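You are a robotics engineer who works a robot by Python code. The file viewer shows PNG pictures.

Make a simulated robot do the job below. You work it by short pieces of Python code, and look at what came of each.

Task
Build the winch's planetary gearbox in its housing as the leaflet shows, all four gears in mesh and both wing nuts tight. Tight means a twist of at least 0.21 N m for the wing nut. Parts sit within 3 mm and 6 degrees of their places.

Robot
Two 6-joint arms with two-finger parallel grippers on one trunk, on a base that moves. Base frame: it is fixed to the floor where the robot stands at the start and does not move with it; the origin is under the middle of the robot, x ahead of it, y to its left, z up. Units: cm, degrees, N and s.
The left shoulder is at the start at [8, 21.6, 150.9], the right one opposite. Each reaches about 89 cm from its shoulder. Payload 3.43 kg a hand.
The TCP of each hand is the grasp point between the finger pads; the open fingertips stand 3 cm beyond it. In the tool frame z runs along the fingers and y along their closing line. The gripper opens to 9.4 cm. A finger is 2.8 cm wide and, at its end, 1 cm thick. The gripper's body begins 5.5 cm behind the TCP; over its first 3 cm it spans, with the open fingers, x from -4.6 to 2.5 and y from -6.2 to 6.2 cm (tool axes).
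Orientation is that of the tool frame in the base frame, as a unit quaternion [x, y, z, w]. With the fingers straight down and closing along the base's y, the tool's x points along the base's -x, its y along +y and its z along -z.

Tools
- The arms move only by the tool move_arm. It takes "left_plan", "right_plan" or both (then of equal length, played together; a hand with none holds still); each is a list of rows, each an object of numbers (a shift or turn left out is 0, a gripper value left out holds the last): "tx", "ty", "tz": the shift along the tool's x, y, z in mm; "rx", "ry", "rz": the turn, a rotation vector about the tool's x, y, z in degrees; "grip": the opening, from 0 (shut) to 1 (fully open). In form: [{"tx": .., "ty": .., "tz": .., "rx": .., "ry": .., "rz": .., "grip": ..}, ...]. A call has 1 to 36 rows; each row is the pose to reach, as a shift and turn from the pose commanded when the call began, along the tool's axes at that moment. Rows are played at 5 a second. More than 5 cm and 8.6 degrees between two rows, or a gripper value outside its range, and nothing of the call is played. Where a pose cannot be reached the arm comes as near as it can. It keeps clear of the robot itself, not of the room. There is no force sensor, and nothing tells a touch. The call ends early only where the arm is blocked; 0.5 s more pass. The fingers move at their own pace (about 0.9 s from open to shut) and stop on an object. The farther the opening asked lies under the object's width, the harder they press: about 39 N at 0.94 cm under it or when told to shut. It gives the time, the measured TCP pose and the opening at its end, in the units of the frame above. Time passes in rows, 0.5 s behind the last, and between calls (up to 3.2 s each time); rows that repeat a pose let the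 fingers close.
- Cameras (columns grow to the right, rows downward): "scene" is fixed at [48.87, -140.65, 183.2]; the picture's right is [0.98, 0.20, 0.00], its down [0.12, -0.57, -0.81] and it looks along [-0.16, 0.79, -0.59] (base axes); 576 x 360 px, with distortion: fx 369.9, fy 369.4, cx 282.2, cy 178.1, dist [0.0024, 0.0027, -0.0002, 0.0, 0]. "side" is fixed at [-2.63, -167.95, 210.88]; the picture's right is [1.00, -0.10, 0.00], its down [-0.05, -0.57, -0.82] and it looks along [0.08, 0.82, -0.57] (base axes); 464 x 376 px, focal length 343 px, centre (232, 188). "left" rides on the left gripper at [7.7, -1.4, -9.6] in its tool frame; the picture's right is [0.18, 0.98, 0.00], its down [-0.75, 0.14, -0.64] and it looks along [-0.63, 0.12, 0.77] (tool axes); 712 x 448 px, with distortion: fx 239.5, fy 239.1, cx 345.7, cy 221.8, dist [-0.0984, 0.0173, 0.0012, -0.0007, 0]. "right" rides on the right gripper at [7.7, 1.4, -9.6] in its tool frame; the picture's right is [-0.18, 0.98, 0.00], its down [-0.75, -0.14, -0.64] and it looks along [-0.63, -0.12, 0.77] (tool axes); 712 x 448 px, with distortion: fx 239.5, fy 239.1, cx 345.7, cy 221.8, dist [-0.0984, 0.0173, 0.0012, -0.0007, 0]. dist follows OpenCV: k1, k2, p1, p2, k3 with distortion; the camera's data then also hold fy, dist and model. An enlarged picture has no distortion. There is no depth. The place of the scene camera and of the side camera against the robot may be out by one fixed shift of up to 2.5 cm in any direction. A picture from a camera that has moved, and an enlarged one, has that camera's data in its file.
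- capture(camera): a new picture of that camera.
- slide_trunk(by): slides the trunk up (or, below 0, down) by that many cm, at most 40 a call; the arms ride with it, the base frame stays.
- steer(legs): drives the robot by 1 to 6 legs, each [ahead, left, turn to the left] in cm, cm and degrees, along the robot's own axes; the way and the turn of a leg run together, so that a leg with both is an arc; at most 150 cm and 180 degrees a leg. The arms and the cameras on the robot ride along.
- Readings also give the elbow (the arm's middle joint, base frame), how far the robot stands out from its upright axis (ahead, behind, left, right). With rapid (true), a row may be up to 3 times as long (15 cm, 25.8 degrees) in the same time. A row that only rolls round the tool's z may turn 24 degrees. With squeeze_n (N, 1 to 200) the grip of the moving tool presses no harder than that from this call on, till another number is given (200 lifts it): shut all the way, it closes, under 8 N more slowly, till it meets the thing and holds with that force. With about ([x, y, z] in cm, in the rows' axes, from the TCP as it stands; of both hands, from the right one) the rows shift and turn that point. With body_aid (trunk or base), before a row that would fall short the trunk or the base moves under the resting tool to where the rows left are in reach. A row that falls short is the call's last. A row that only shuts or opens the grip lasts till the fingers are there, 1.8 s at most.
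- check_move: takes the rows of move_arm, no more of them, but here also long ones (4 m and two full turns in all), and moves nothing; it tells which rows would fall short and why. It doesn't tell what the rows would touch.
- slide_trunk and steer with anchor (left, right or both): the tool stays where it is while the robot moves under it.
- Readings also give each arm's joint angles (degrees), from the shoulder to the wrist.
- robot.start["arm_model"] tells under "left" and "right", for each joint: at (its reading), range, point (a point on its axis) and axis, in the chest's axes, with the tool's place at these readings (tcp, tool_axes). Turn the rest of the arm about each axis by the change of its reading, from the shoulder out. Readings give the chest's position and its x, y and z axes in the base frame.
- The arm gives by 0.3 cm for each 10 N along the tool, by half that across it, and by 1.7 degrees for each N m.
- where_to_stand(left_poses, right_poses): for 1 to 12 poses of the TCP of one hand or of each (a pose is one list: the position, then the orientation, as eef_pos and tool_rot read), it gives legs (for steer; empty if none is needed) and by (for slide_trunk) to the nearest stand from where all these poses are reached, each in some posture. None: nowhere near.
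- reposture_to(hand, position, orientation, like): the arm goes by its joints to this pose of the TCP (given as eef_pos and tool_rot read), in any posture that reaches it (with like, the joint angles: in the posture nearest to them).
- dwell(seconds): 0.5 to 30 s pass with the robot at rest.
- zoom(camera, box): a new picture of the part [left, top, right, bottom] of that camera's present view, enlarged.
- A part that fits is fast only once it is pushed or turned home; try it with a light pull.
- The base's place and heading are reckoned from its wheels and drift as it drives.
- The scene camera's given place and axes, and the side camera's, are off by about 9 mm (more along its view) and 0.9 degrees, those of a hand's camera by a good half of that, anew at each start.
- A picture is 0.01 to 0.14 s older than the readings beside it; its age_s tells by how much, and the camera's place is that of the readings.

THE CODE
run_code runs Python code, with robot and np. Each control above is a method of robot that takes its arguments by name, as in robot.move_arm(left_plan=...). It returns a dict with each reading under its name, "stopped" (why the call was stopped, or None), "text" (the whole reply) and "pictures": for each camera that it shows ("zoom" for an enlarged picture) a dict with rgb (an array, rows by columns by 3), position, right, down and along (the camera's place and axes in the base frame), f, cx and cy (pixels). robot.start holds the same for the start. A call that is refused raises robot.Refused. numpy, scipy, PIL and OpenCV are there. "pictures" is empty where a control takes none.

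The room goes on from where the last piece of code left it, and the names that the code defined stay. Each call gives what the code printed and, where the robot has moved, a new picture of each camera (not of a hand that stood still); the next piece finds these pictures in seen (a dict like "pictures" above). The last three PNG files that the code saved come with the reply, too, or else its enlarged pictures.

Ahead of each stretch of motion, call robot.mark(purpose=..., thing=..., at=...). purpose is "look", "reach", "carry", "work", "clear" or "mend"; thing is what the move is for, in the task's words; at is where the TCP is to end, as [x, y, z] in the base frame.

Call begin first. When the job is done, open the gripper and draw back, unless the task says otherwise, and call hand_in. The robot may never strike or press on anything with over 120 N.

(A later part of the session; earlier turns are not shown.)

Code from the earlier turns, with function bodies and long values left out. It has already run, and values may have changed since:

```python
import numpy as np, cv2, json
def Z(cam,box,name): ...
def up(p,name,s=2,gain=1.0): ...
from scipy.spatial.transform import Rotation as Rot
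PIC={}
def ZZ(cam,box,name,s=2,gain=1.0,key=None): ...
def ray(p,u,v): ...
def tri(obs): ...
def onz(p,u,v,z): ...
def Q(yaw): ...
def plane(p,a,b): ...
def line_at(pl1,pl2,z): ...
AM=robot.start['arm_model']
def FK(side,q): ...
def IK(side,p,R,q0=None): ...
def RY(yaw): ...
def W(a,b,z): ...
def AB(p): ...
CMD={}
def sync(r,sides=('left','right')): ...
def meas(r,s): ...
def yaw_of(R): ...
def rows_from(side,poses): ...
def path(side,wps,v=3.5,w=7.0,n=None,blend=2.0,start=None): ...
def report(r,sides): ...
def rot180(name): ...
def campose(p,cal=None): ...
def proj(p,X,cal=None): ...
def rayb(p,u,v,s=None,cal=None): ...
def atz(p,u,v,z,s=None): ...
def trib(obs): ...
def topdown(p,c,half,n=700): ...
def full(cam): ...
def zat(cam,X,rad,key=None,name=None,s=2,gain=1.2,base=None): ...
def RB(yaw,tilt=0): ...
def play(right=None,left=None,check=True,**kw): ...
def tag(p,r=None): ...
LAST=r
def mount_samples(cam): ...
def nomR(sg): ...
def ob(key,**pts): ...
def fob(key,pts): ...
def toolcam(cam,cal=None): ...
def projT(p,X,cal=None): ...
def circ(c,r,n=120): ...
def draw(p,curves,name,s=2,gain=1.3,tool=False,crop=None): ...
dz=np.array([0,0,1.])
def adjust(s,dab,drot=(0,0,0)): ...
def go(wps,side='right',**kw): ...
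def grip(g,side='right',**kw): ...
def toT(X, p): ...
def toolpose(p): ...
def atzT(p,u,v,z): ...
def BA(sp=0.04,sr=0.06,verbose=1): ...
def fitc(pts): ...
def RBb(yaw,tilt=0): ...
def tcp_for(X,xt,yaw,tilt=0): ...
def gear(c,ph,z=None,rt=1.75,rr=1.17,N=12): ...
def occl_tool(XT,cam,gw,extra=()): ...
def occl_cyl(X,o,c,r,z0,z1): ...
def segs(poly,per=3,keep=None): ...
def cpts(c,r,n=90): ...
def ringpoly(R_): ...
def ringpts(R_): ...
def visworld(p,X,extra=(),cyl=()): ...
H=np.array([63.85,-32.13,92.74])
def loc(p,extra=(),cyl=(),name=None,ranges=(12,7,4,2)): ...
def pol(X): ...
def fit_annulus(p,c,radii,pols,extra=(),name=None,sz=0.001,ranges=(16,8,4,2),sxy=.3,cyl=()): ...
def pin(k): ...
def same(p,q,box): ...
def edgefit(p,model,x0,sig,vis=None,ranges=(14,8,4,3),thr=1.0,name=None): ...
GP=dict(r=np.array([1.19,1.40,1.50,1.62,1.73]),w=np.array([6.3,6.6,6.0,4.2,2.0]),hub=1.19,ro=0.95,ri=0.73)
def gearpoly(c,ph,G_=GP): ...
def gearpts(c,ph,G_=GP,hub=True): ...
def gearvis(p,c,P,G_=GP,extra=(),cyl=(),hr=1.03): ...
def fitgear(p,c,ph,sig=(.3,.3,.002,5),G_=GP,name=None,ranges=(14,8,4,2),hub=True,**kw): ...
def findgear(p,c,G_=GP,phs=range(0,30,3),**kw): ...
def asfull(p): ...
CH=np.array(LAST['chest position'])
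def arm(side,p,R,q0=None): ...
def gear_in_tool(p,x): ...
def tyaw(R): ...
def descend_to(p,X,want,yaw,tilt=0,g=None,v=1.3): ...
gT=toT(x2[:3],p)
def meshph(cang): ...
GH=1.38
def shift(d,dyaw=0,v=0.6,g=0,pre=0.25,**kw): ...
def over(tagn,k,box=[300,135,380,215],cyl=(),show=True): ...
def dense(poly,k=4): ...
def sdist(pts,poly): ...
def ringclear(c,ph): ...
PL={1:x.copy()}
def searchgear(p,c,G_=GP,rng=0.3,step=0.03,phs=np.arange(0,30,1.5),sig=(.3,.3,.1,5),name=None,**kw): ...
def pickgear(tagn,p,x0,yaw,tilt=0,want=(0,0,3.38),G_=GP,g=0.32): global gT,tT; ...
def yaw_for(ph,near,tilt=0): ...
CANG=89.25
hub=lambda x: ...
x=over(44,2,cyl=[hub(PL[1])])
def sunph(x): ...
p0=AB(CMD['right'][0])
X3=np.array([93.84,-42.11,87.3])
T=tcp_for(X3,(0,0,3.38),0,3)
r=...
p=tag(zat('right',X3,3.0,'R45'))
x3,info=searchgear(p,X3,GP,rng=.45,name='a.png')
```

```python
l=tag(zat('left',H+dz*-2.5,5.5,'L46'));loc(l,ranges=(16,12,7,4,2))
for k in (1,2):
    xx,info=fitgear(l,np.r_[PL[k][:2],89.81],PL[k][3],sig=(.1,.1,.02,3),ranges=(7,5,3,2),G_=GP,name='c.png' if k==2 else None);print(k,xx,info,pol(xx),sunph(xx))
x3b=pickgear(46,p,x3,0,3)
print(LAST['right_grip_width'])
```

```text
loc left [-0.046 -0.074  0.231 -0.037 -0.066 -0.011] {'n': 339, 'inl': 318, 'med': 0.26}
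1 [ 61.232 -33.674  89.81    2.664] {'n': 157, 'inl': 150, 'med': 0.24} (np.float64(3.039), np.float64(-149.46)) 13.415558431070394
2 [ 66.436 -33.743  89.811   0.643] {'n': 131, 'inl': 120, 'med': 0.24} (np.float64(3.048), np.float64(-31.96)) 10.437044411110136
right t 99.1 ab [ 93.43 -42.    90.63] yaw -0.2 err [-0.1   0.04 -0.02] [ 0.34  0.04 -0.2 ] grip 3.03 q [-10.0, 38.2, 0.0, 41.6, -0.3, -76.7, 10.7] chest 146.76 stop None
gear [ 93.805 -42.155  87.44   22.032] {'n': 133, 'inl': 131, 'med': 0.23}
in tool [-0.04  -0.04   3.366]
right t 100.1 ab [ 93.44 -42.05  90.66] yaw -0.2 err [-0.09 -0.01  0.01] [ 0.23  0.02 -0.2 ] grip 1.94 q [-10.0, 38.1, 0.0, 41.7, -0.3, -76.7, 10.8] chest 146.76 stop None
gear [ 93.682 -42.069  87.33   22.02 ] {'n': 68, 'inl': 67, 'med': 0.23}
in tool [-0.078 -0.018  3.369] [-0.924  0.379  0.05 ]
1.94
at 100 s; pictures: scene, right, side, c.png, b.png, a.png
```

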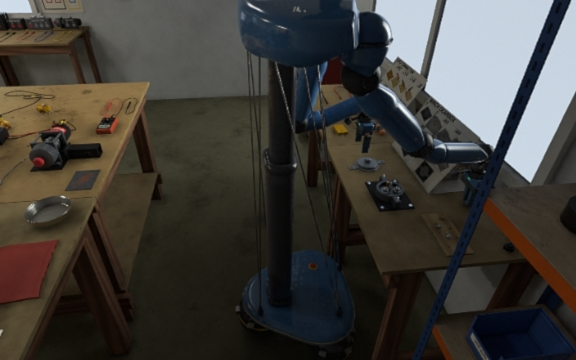

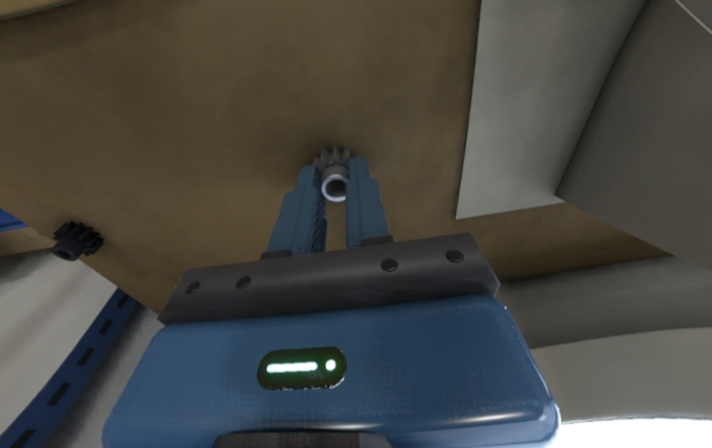

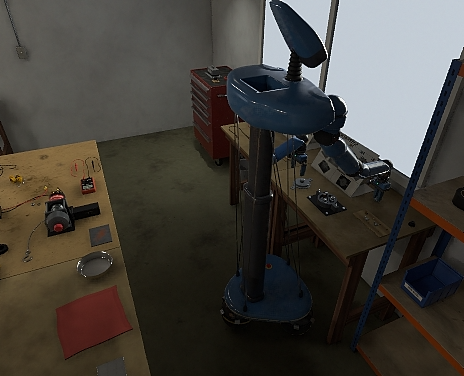

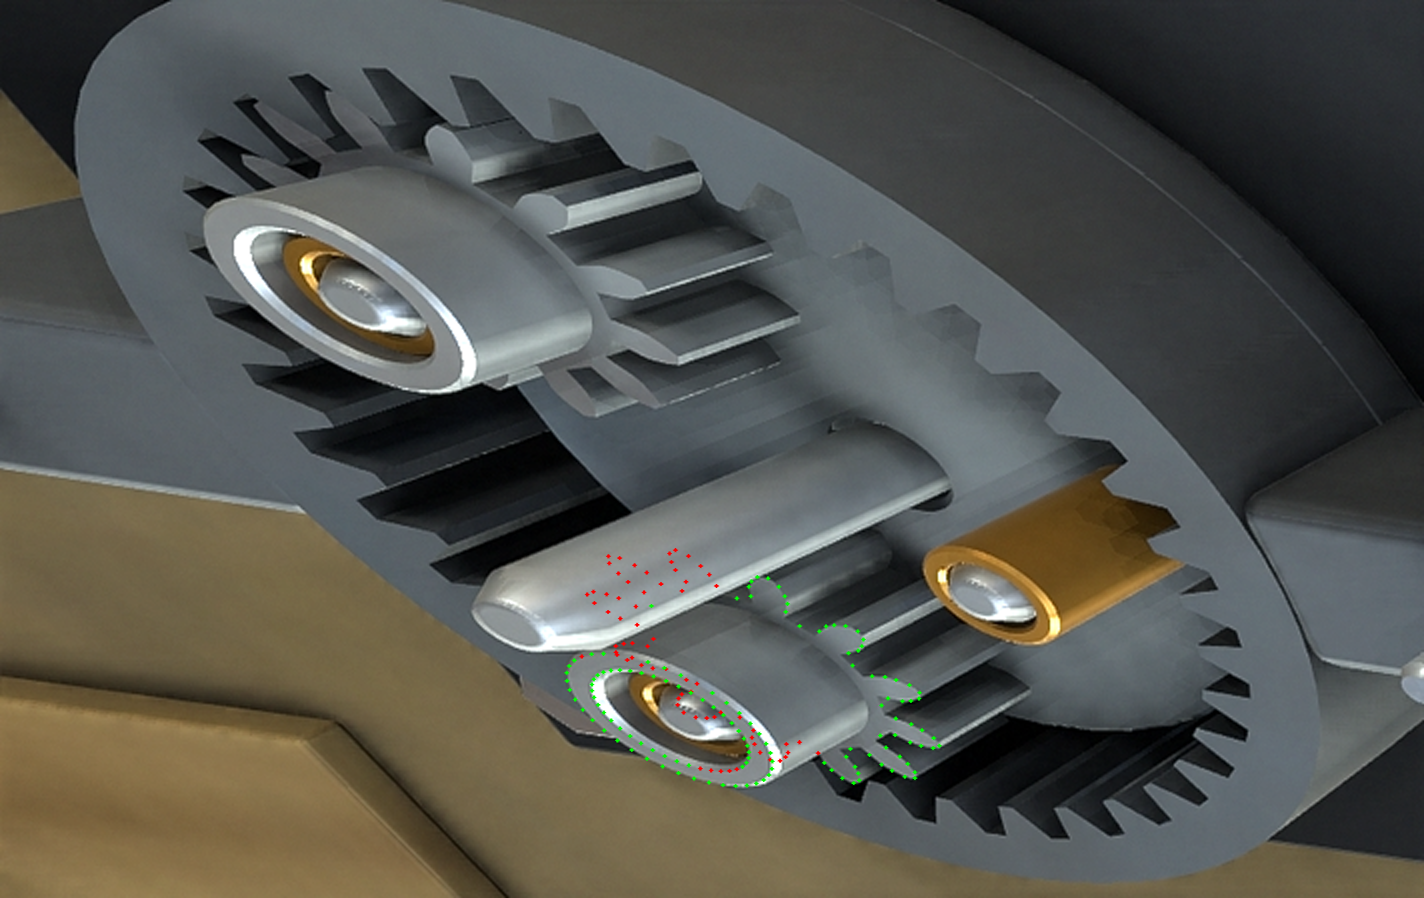

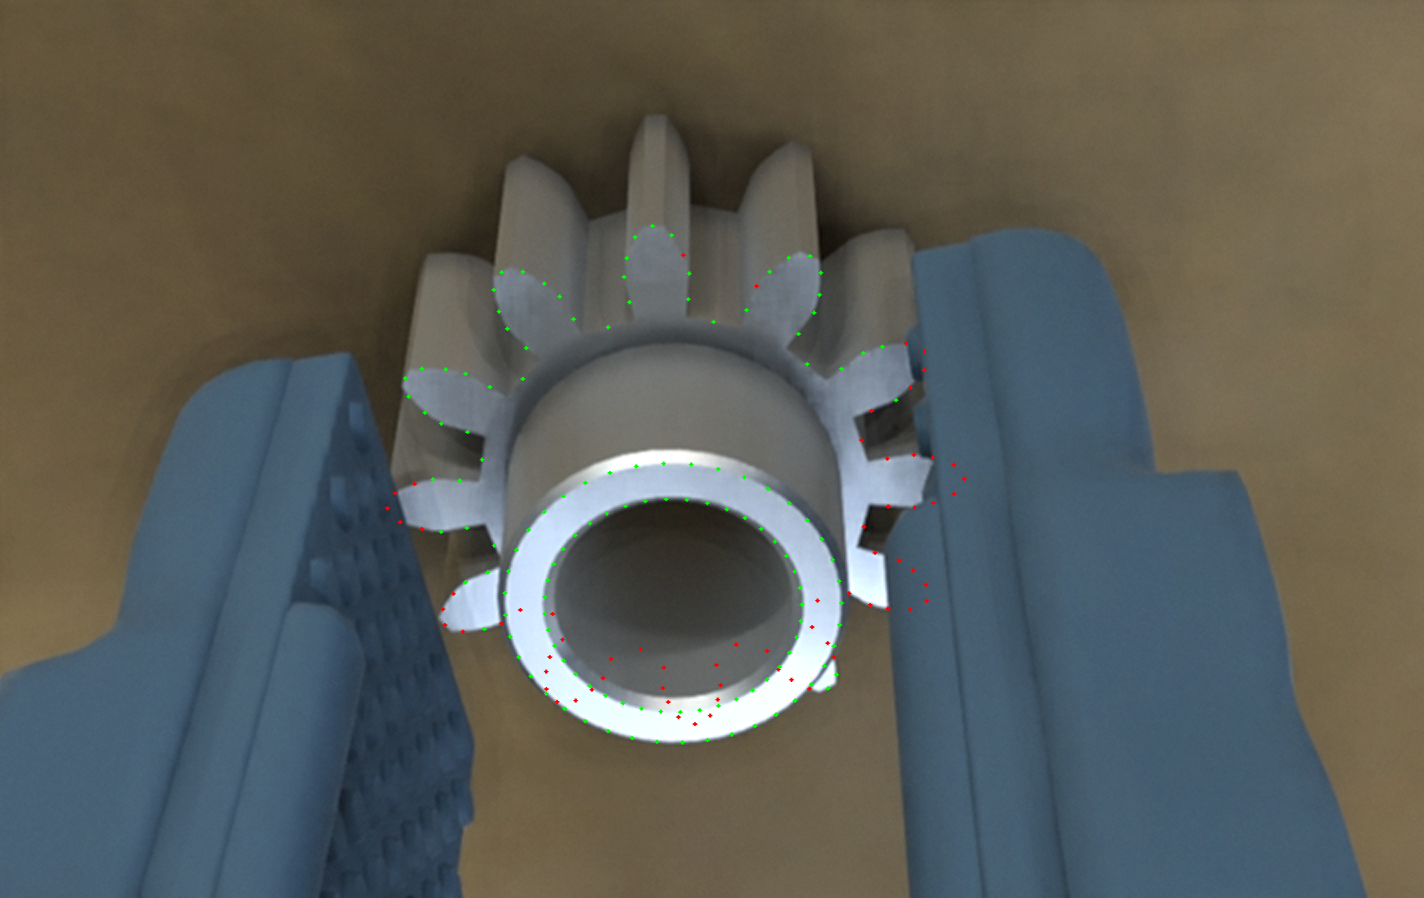

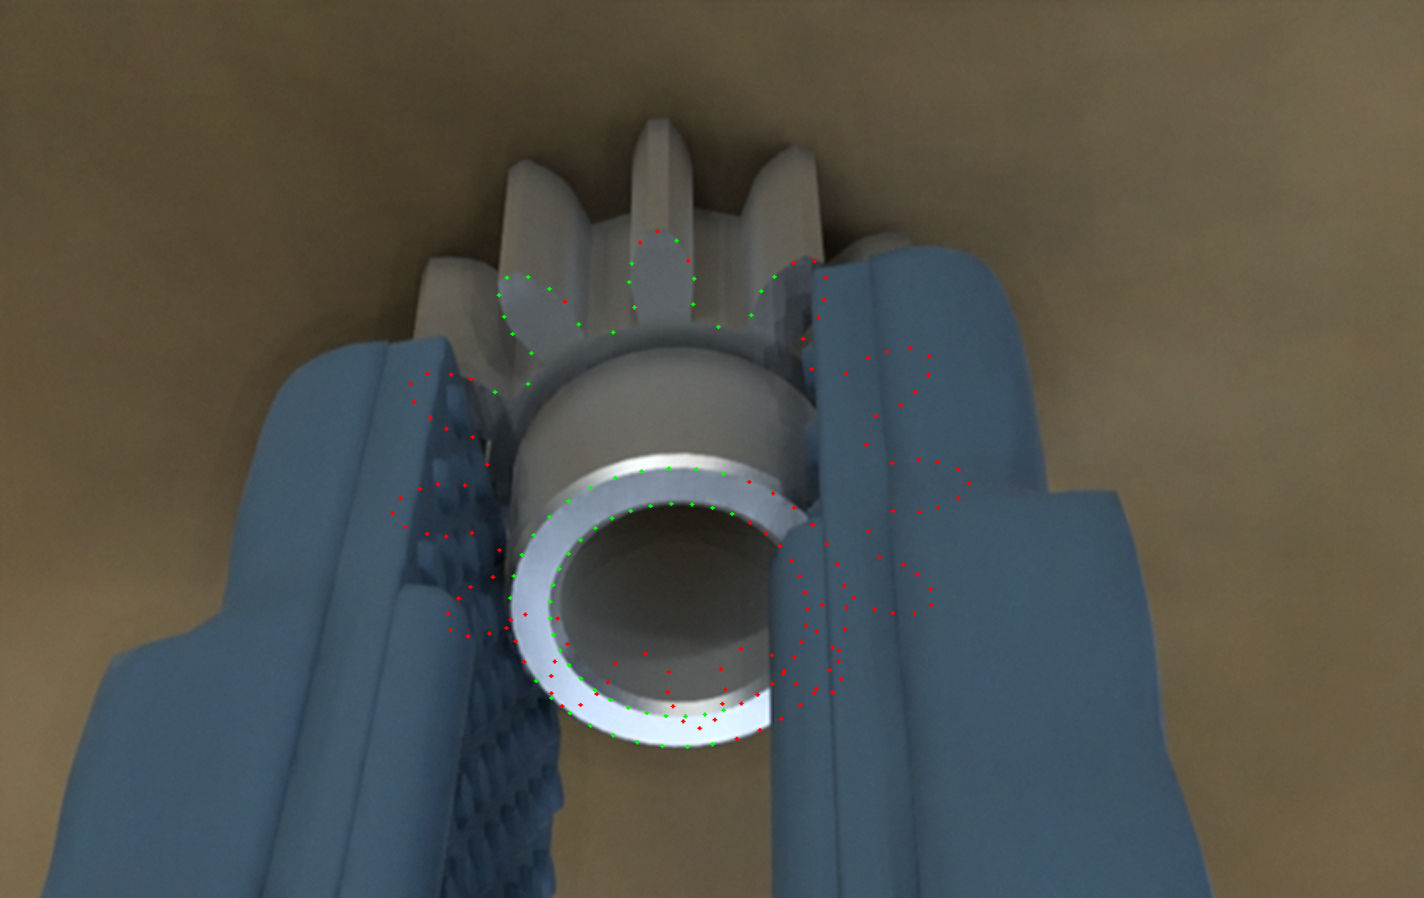

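```python
yawp=yaw_for(meshph(CANG),-80,3);print(yawp,meshph(CANG))
T=tcp_for([*pin(0)[:2],91.3+GH],gT,yawp,3);print(T)
p0=AB(CMD['right'][0])
robot.mark(purpose='carry',thing='third planet gear',at=list(W(*tcp_for([*pin(0)[:2],88.47+GH],gT,yawp,3))))
r=go([((p0[0]-0.2,p0[1],94.5),(0,3),0),((88,-43,97.6),(-10,3),0),((74,-39,98.0),(-50,3),0),((T[0]+1.0,T[1]+0.2,98.0),(yawp,3),0),(T,(yawp,3),0)],blend=1.5)
x=over(47,0,cyl=[hub(PL[1]),hub(PL[2])])
```

```text
-80.98134926882189 1.3199999999999998
[ 63.867 -28.876  96.04 ]
right t 104.2 ab [ 63.97 -29.06  96.14] yaw -81.2 err [ 0.11 -0.18  0.1 ] [ 0.35 -0.04 -0.21] grip 1.94 q [-42.3, 1.1, 0.0, 106.5, -2.4, -108.9, 123.1] chest 146.75 stop None
loc right [-0.096 -0.122 -0.028 -0.013  0.002  0.009] {'n': 183, 'inl': 178, 'med': 0.25}
loc left [-0.028 -0.063  0.239 -0.043 -0.038 -0.016] {'n': 319, 'inl': 288, 'med': 0.27}
gear [ 63.95  -29.258  92.786 -58.622] {'n': 68, 'inl': 62, 'med': 0.3} in tool [-0.089 -0.019  3.366] true-cmd [ 0.05  -0.146  0.104]
offset to pin [-0.06   0.128] bottom z 91.41 polar 2.873 88.01 phase 1.38 mesh phase 3.8
at 104 s; pictures: scene, right, side, a.png, c.png
```

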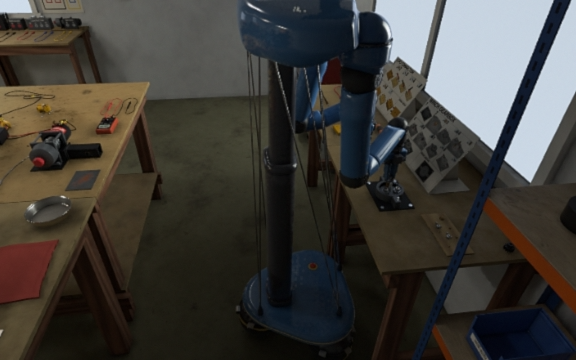

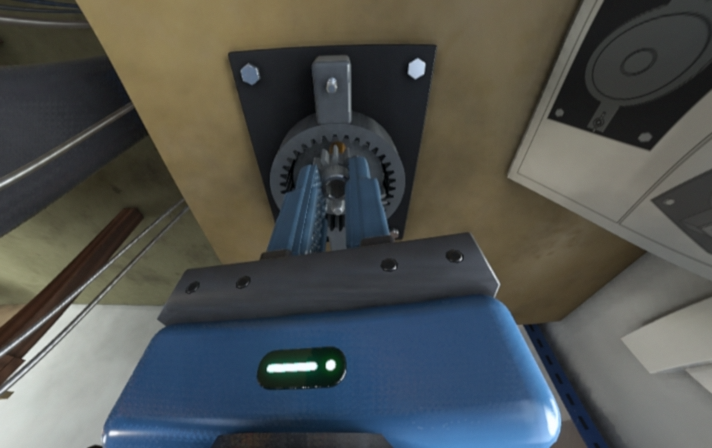

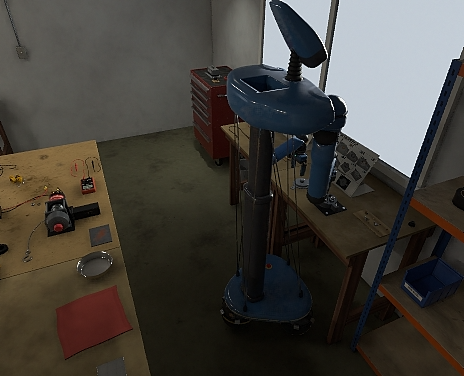

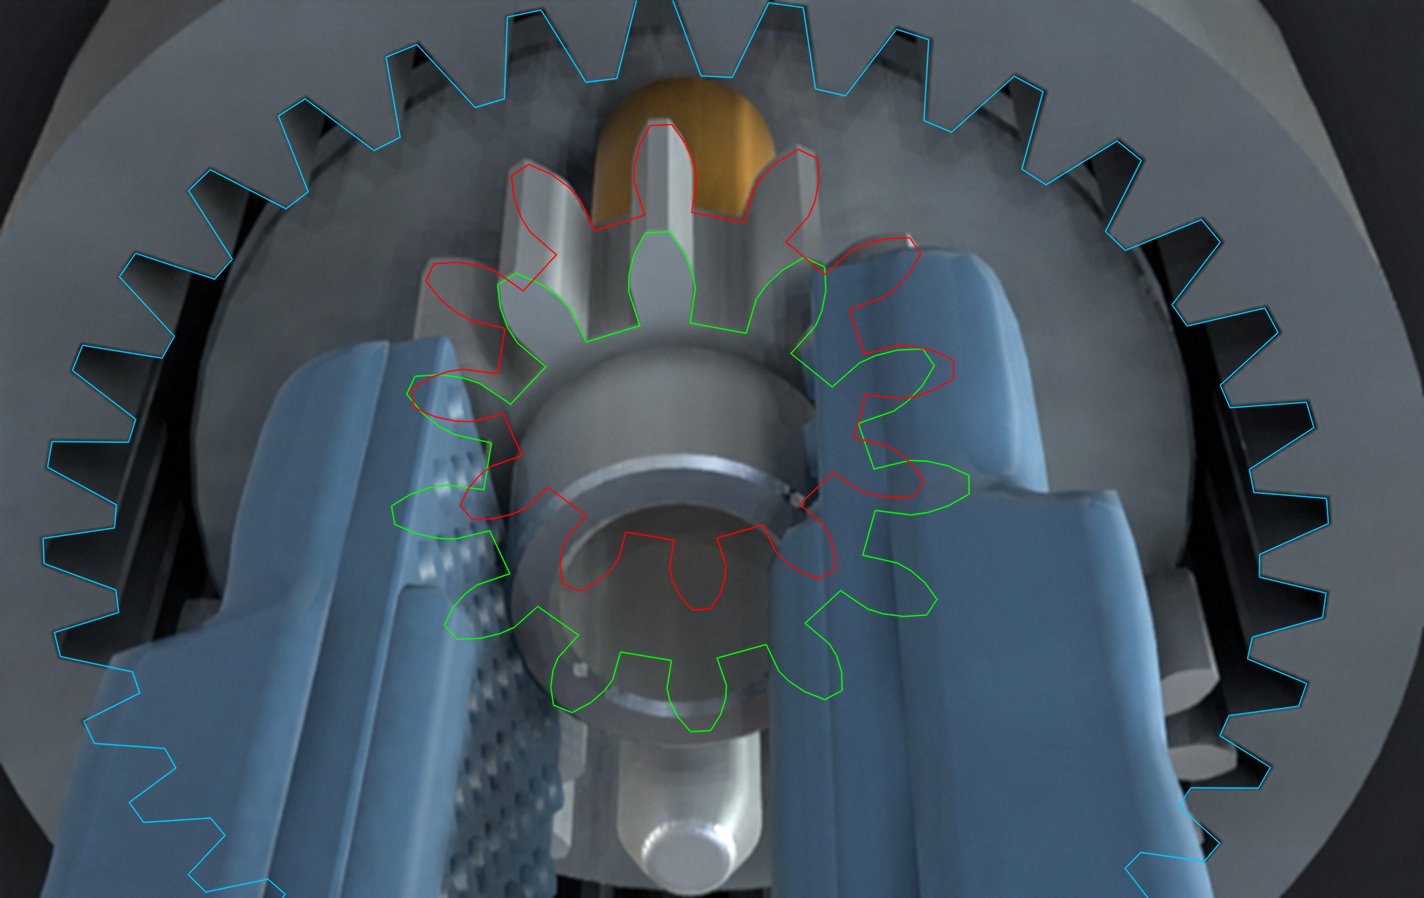

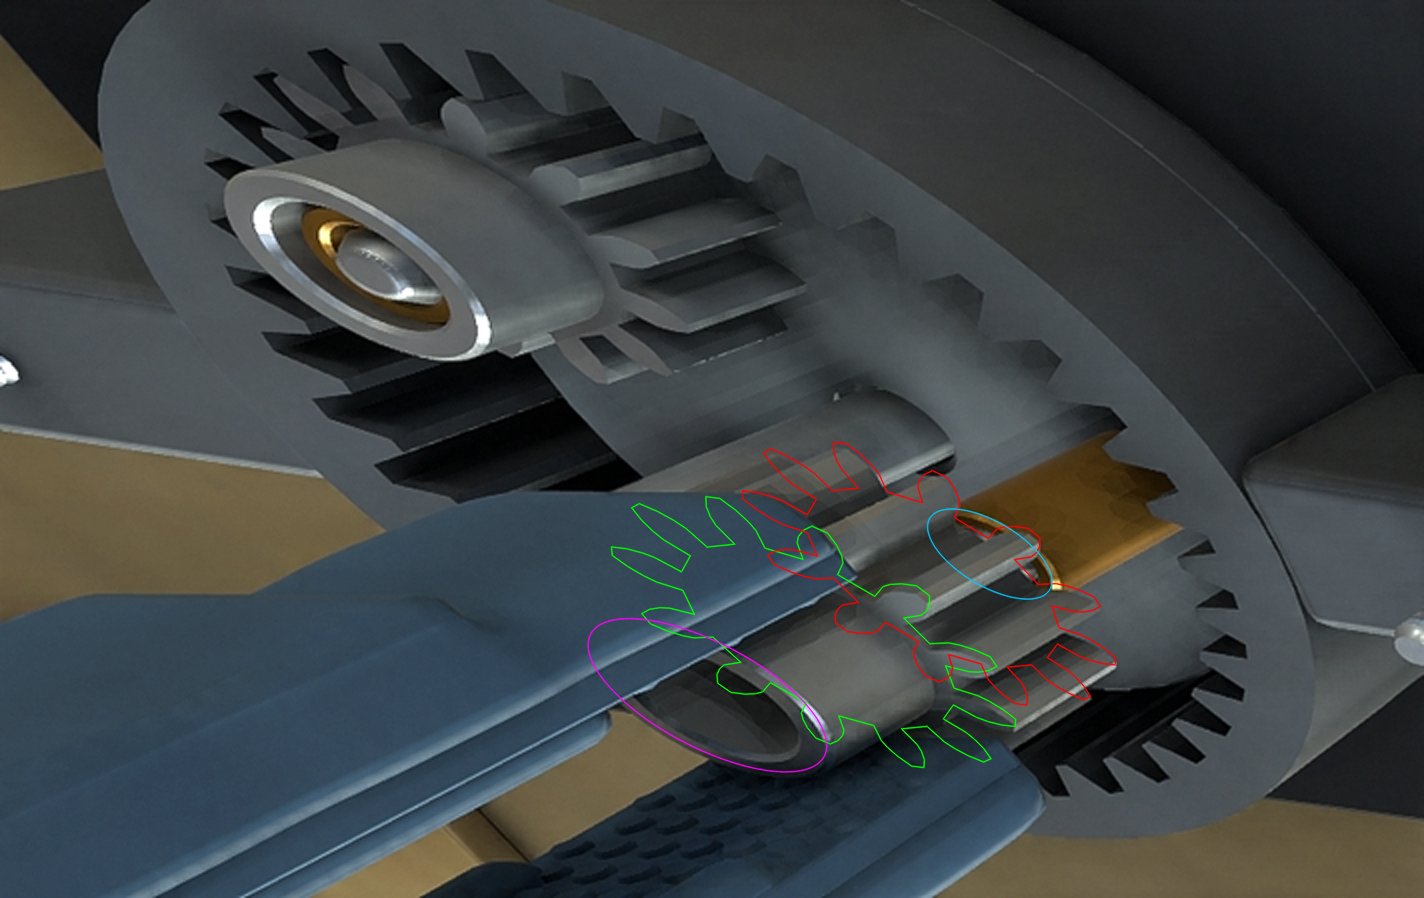

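```python
shift([-0.07,0.11,90.12-91.41],0,v=0.5)
x=over(48,0,cyl=[hub(PL[1]),hub(PL[2])])
print('ringclear',[(d,round(ringclear(x[:3],x[3]+d),3)) for d in (-3,-2,-1,0,1,2,3)],'sunph',sunph(x))
```

```text
right t 105.4 ab [ 63.95 -28.64  95.4 ] yaw -81.03 err [0.15 0.13 0.65] [ 0.54 -0.16 -0.05] grip 1.94 q [-42.7, 1.1, 0.0, 105.0, -2.4, -107.2, 123.5] chest 146.67 stop None
loc right [ 0.049 -0.026  0.081 -0.01  -0.011  0.004] {'n': 125, 'inl': 122, 'med': 0.24}
loc left [-0.007 -0.138  0.109 -0.014 -0.043 -0.041] {'n': 316, 'inl': 275, 'med': 0.27}
gear [ 63.859 -28.883  92.027 -59.675] {'n': 69, 'inl': 54, 'med': 0.49} in tool [-0.076 -0.032  3.366] true-cmd [0.036 0.106 0.637]
offset to pin [ 0.031 -0.248] bottom z 90.65 polar 3.247 89.85 phase 0.32 mesh phase 0.12
ringclear [(-3, np.float64(-0.199)), (-2, np.float64(-0.199)), (-1, np.float64(-0.198)), (0, np.float64(-0.198)), (1, np.float64(-0.199)), (2, np.float64(-0.199)), (3, np.float64(-0.198))] sunph 14.375222964997533
at 105 s; pictures: scene, right, side, a.png, c.png
```

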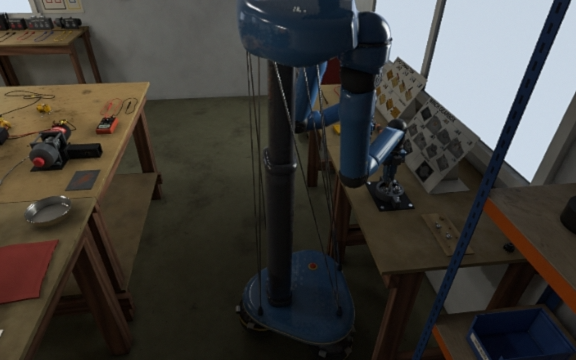

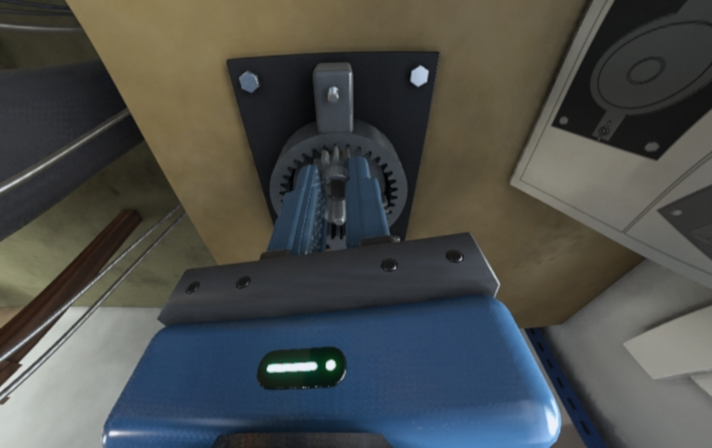

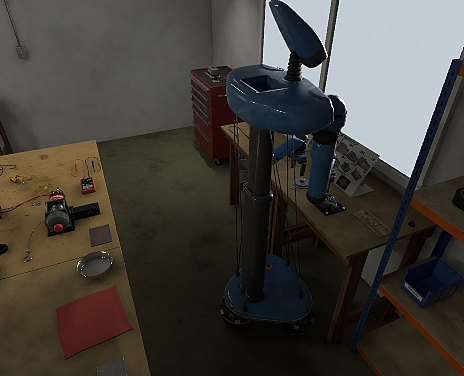

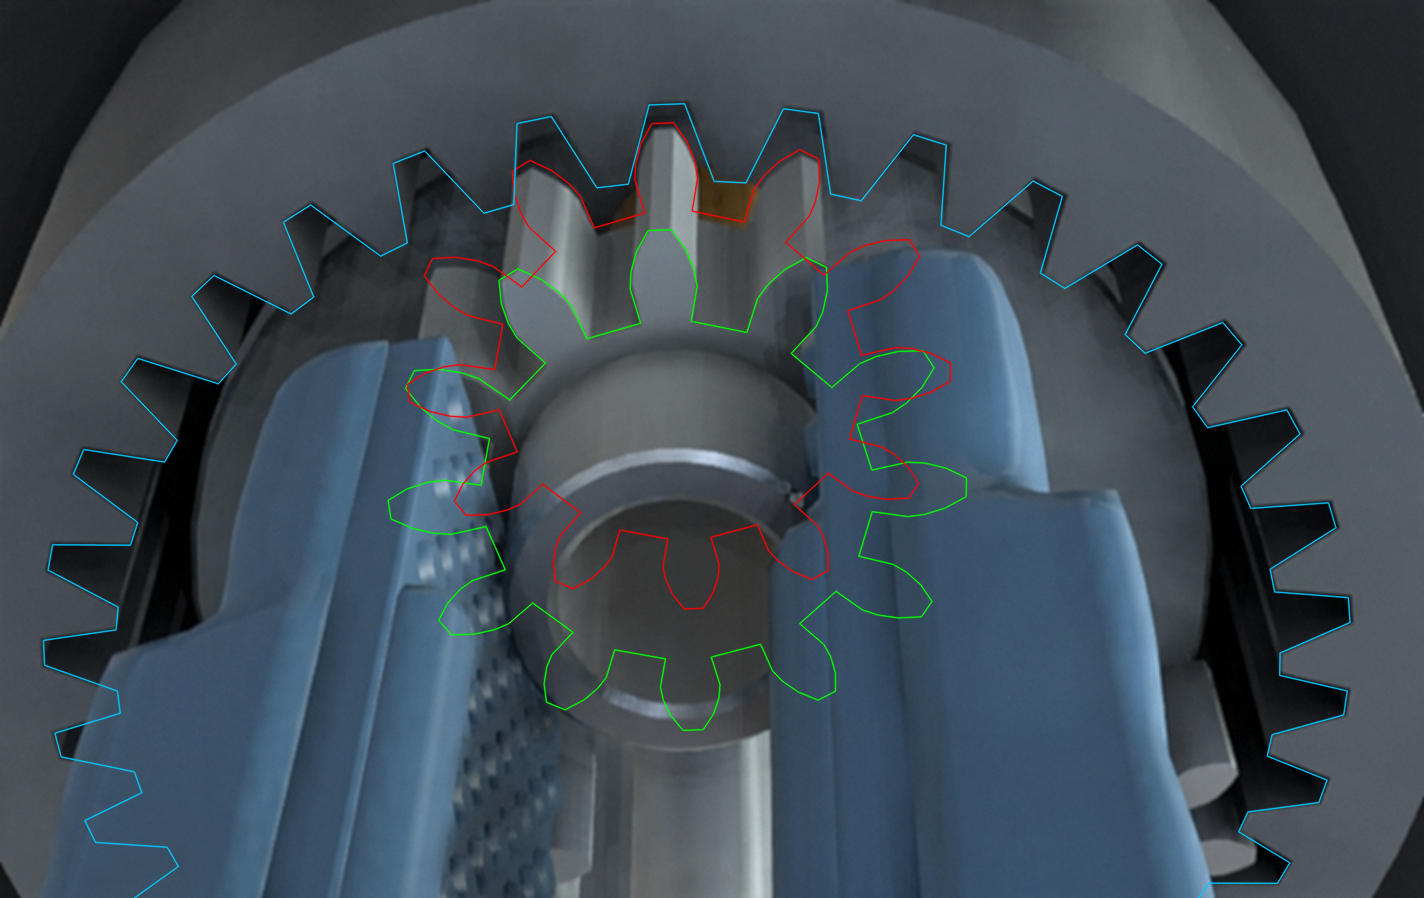

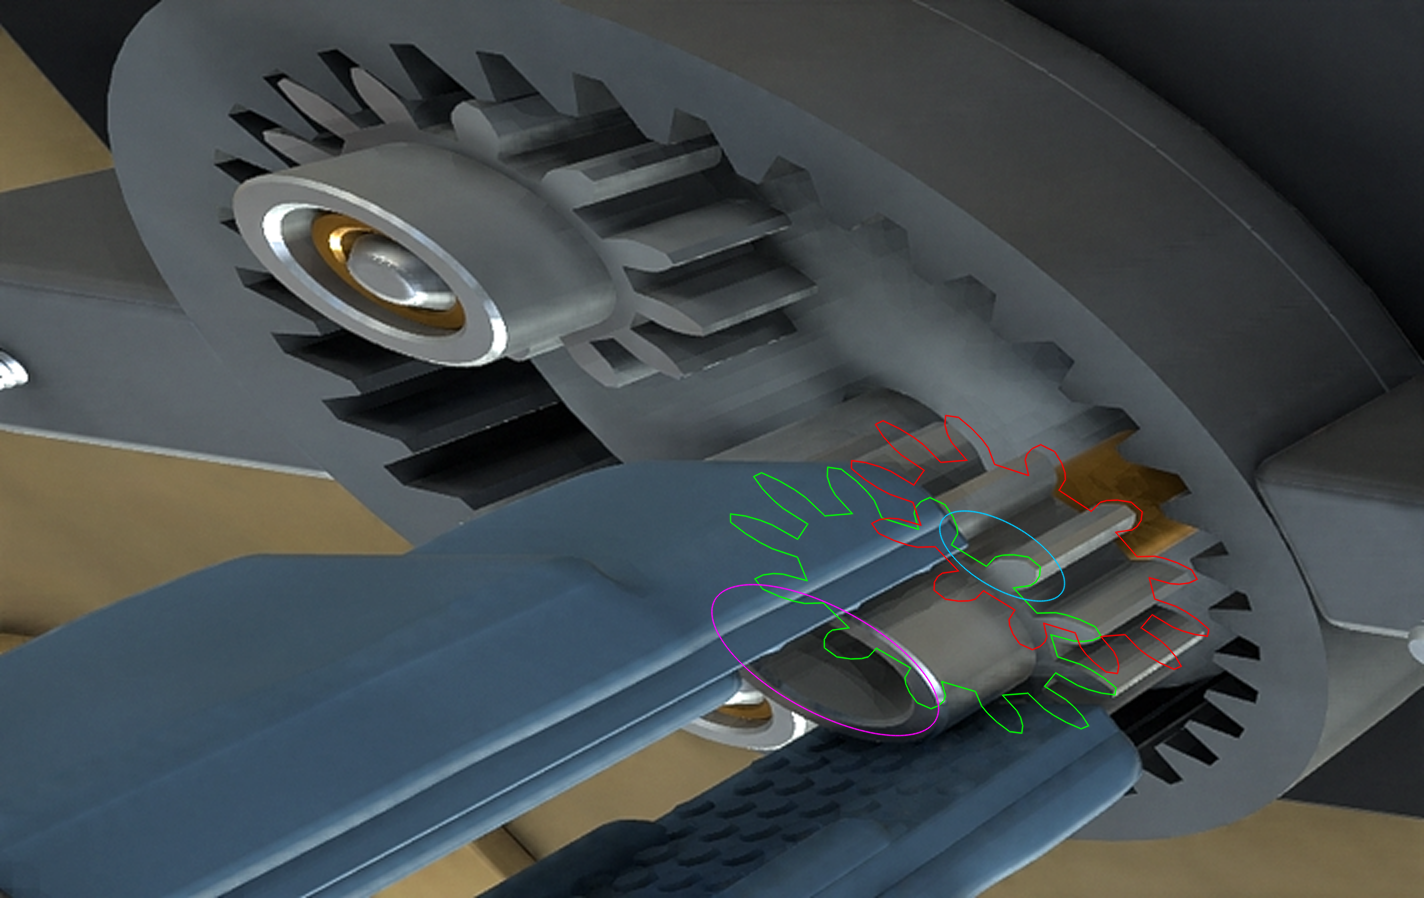

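```python
p0=AB(CMD['right'][0])
robot.mark(purpose='mend',thing='third planet gear',at=list(W(*(p0+[0.0,-0.17,0.85]))))
r=play(right=path('right',[(W(*(p0+[0,-0.03,0.7])),CMD['right'][1],0),(W(*(p0+[0.0,-0.17,0.85])),CMD['right'][1],0)],v=0.5,blend=0.2))
x=over(49,0,cyl=[hub(PL[1]),hub(PL[2])])
print('ringclear',[(d,round(ringclear(x[:3],x[3]+d),3)) for d in (-3,-2,-1,0,1,2,3)],'sunph',sunph(x))
```

```text
right t 106.4 ab [ 64.   -28.97  95.73] yaw -81.04 err [ 0.2  -0.03  0.13] [ 0.41  0.06 -0.06] grip 1.94 q [-42.4, 0.8, 0.0, 106.0, -2.4, -108.1, 123.2] chest 146.57 stop None
loc right [-0.048  0.166  0.02   0.002  0.     0.019] {'n': 191, 'inl': 181, 'med': 0.25}
loc left [ 0.102 -0.082  0.092 -0.045 -0.045 -0.   ] {'n': 315, 'inl': 282, 'med': 0.27}
gear [ 63.866 -29.237  92.329 -59.811] {'n': 63, 'inl': 50, 'med': 0.5} in tool [-0.082 -0.032  3.364] true-cmd [ 0.051 -0.069  0.086]
offset to pin [0.023 0.107] bottom z 90.95 polar 2.893 89.68 phase 0.19 mesh phase 0.46
ringclear [(-3, np.float64(-0.027)), (-2, np.float64(-0.001)), (-1, np.float64(0.025)), (0, np.float64(0.05)), (1, np.float64(0.037)), (2, np.float64(0.011)), (3, np.float64(-0.014))] sunph 14.171366004583263
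at 106 s; pictures: scene, right, side, a.png, c.png
```

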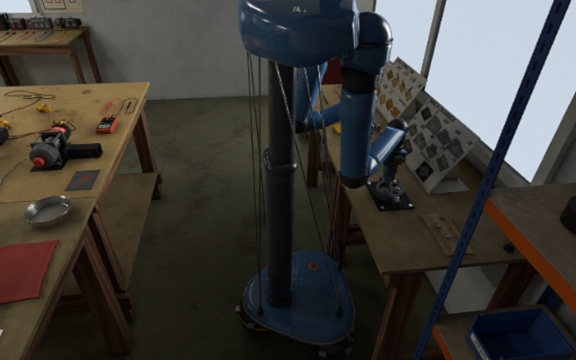

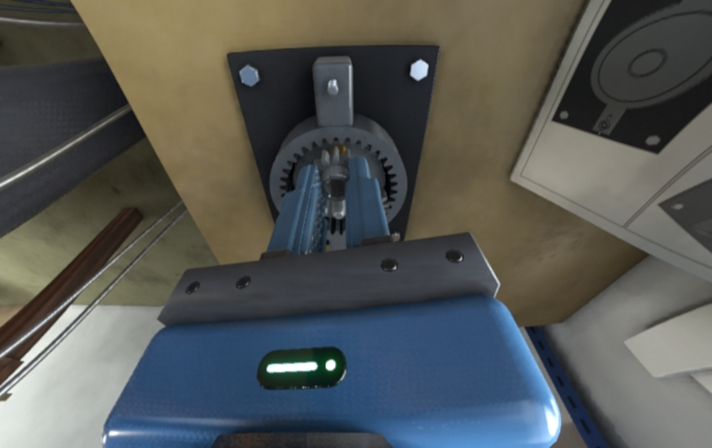

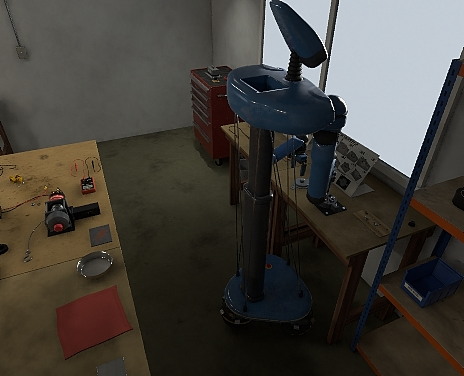

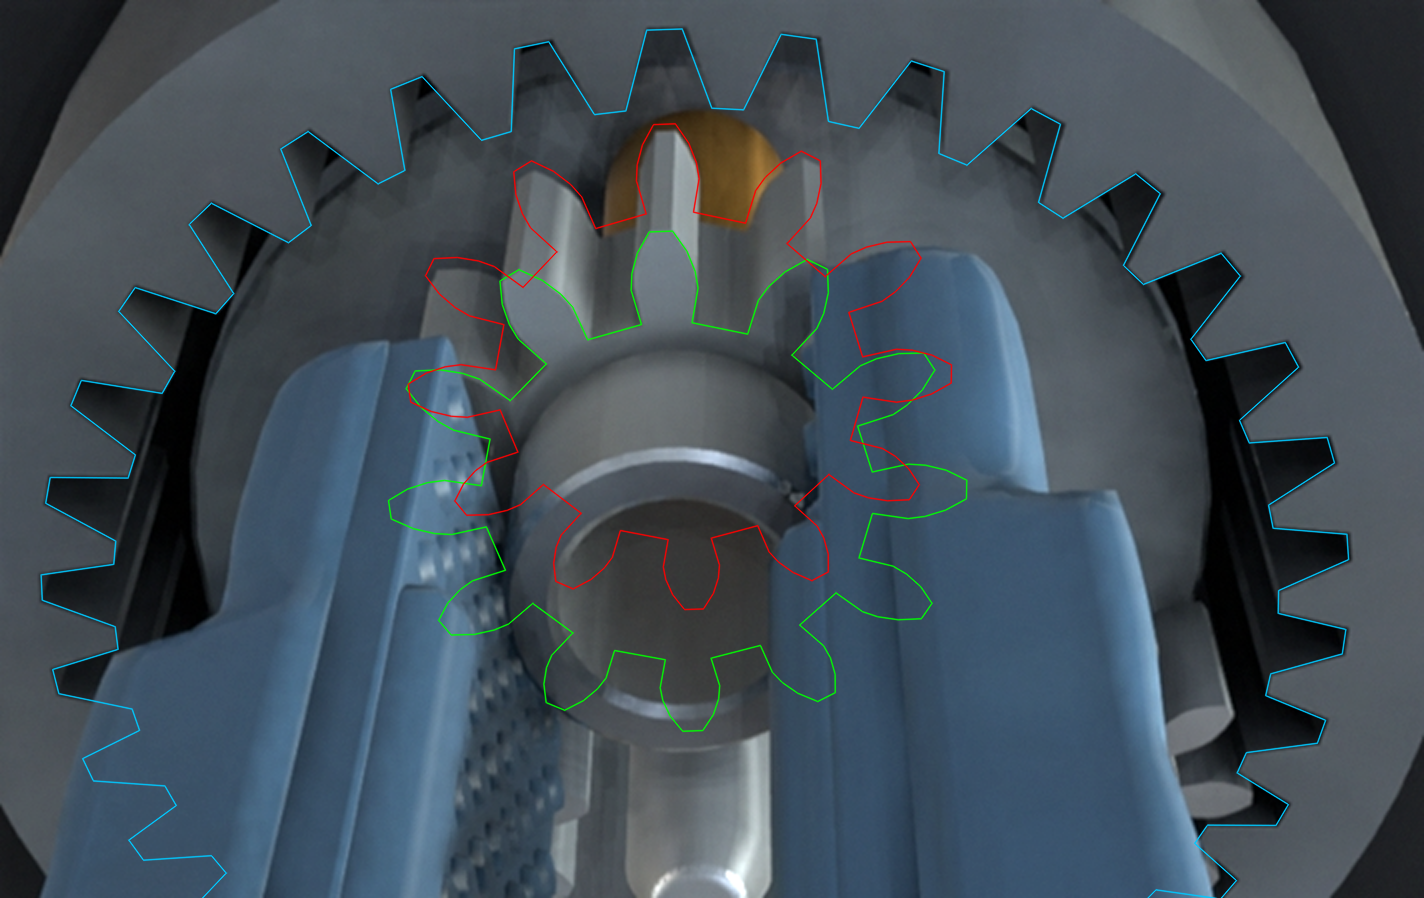

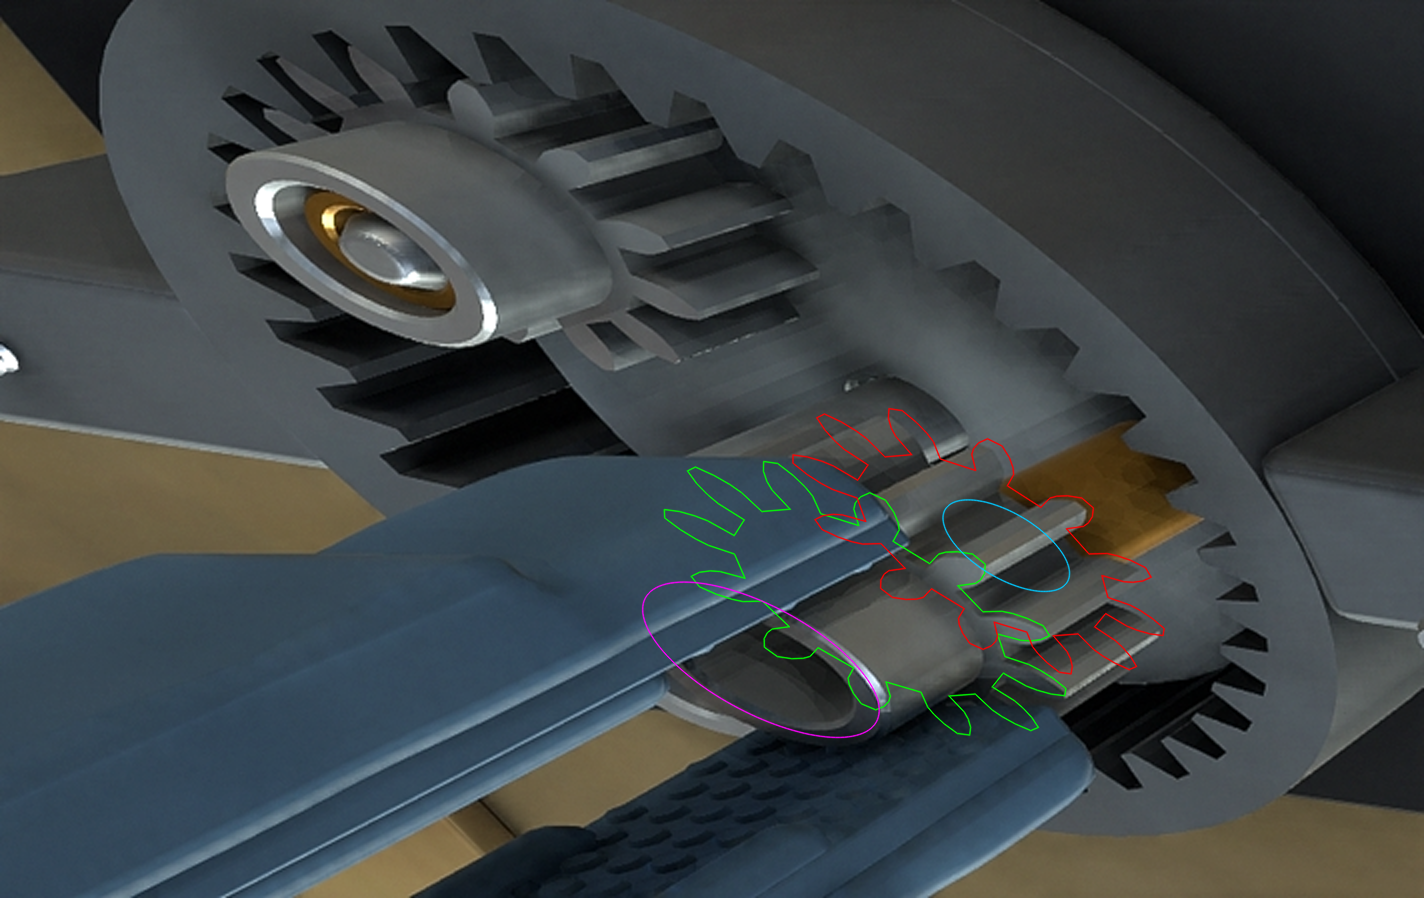

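```python
def gear3(x,G_,o):
    """x: a,b,z,phase,tilt about a, tilt about b (deg). returns points, tangents and local coordinates"""
    P,T=gearpts(np.zeros(3),x[3],G_);poly=gearpoly(np.zeros(3),x[3],G_)
    Pb=(poly[1:]+poly[:-1])/2-GH*dz;Tb=poly[1:]-poly[:-1];Tb/=np.linalg.norm(Tb,axis=1)[:,None]
    P=np.vstack([P,Pb]);T=np.vstack([T,Tb]);R=Rot.from_rotvec(np.radians([x[4],x[5],0])).as_matrix()
    return P@R.T+x[:3],T@R.T,P
def fitgear3(p,x0,G_,name=None,sig=(.1,.1,.05,3,3,3),ranges=(7,5,3,2),**kw):
    o,_=campose(p)
    def model(x):
        P,T,_=gear3(x,G_,o);return proj(p,P),proj(p,P+.005*T),np.zeros(len(P))
    def vis(x):
        P,T,L=gear3(x,G_,o);v=gearvis(p,x[:3],P,G_,**kw);bot=L[:,2]<-1
        # bottom edge is seen only if the line of sight leaves the tooth outline at once
        poly=gearpoly(np.zeros(3),x[3],G_);d=(o-P[bot]);d/=d[:,2:];ok=np.ones(bot.sum(),bool)
        for h in np.linspace(.1,GH,10): ok&=sdist(L[bot]+d*h,poly)*SG>0.005
        v[bot]&=ok;return v
    x0=np.r_[x0,0,0] if len(x0)==4 else x0
    return edgefit(p,model,x0,sig,vis=vis,ranges=ranges,name=name)
SG=np.sign(sdist(np.array([[5,0,0.]]),gearpoly(np.zeros(3),0)))[0];print(SG)
for k,xx in (('R47_g',[63.95,-29.258,92.786,1.38]),('R49_g',x)):
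    x6,info=fitgear3(PIC[k],np.array(xx),GP,name='a.png');print(k,x6,info,'bottom centre',x6[:3]-Rot.from_rotvec(np.radians([x6[4],x6[5],0])).apply([0,0,GH]))
```

```text
-1.0
R47_g [ 63.945 -29.216  92.819   1.146   0.909   0.439] {'n': 91, 'inl': 85, 'med': 0.25} bottom centre [ 63.934 -29.194  91.44 ]
R49_g [ 63.883 -29.237  92.383   0.773  -2.047  -0.411] {'n': 90, 'inl': 83, 'med': 0.26} bottom centre [ 63.893 -29.287  91.004]
at 106 s; pictures: a.png
```

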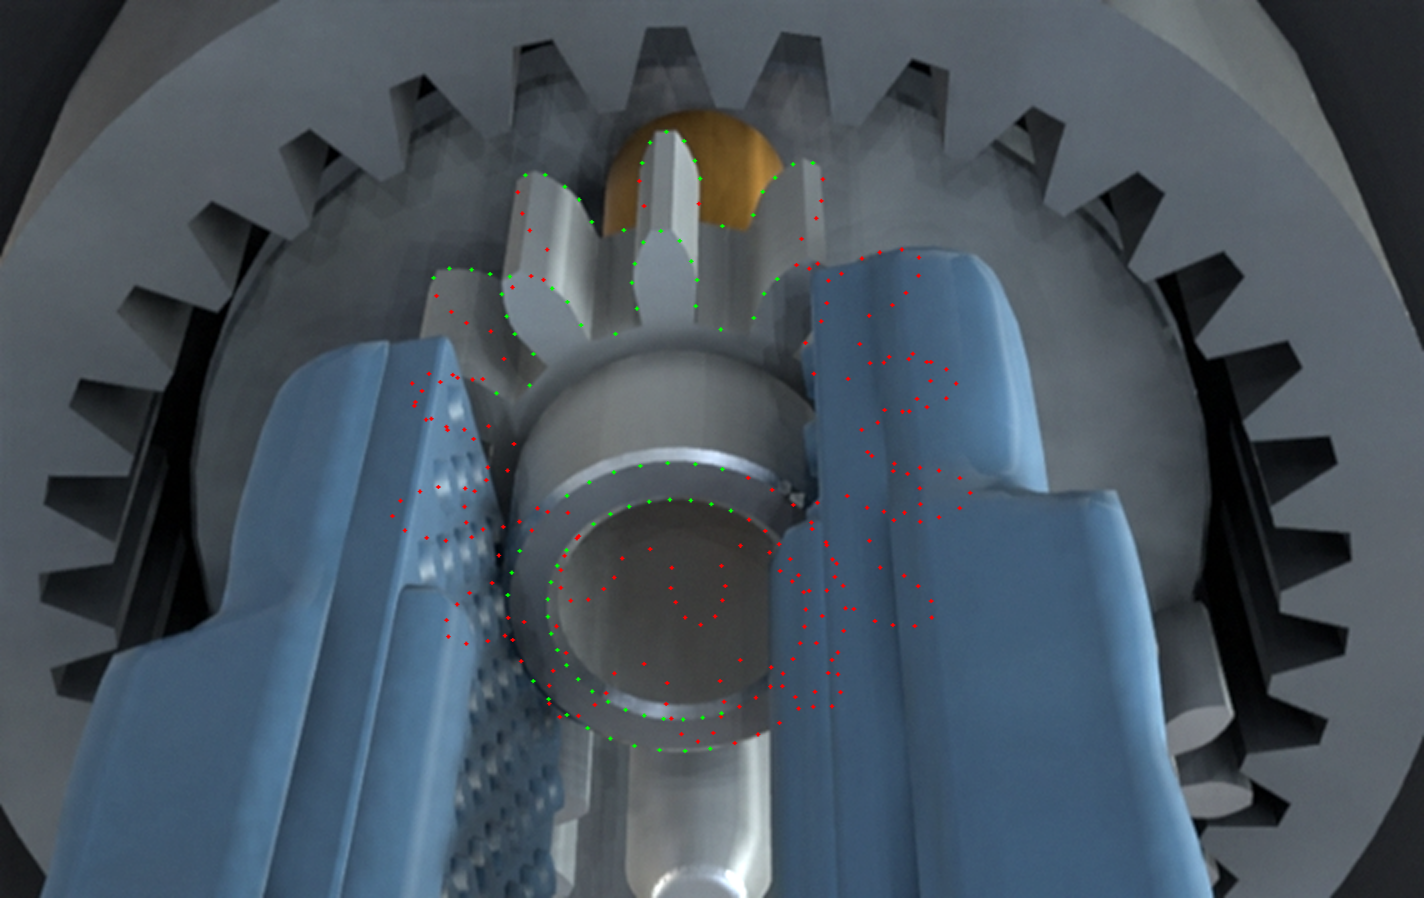

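```python
def sil(p,c,r,z0,z1):
    o,_=campose(p);d=np.array(c[:2])-o[:2];D=np.linalg.norm(d);d/=D;nn=np.array([-d[1],d[0]]);s=r/D;out=[]
    for sg in (1,-1):
        q=np.array(c[:2])+r*(sg*nn*np.sqrt(1-s*s)-d*s);out.append(np.array([[*q,z0],[*q,z1]]))
    return out
c0=pin(0);print(c0)
cv=sil(PIC['R49_g'],c0,.6,88.43,90.81)+[circ([*c0[:2],88.43],.6)]
draw(PIC['R49_g'],cv,'a.png')
cv=sil(PIC['L49'],c0,.6,88.43,90.81)+[circ([*c0[:2],88.43],.6)]
draw(PIC['L49'],cv,'c.png')
xx,info=fitgear(PIC['L49'],np.r_[PL[1][:2],89.81],PL[1][3],sig=(.1,.1,.02,3),ranges=(7,5,3,2),G_=GP);print(xx,info,pol(xx),sunph(xx))
print(LAST['left_eef_pos'],CMD['left'][0])
```

```text
[ 63.889 -29.13   90.96 ]
[ 61.212 -33.666  89.813   2.443] {'n': 160, 'inl': 143, 'med': 0.24} (np.float64(3.052), np.float64(-149.79)) 12.977144902003772
[57.67, 10.81, 98.9] [57.622 10.874 98.72 ]
at 106 s; pictures: a.png, c.png
```

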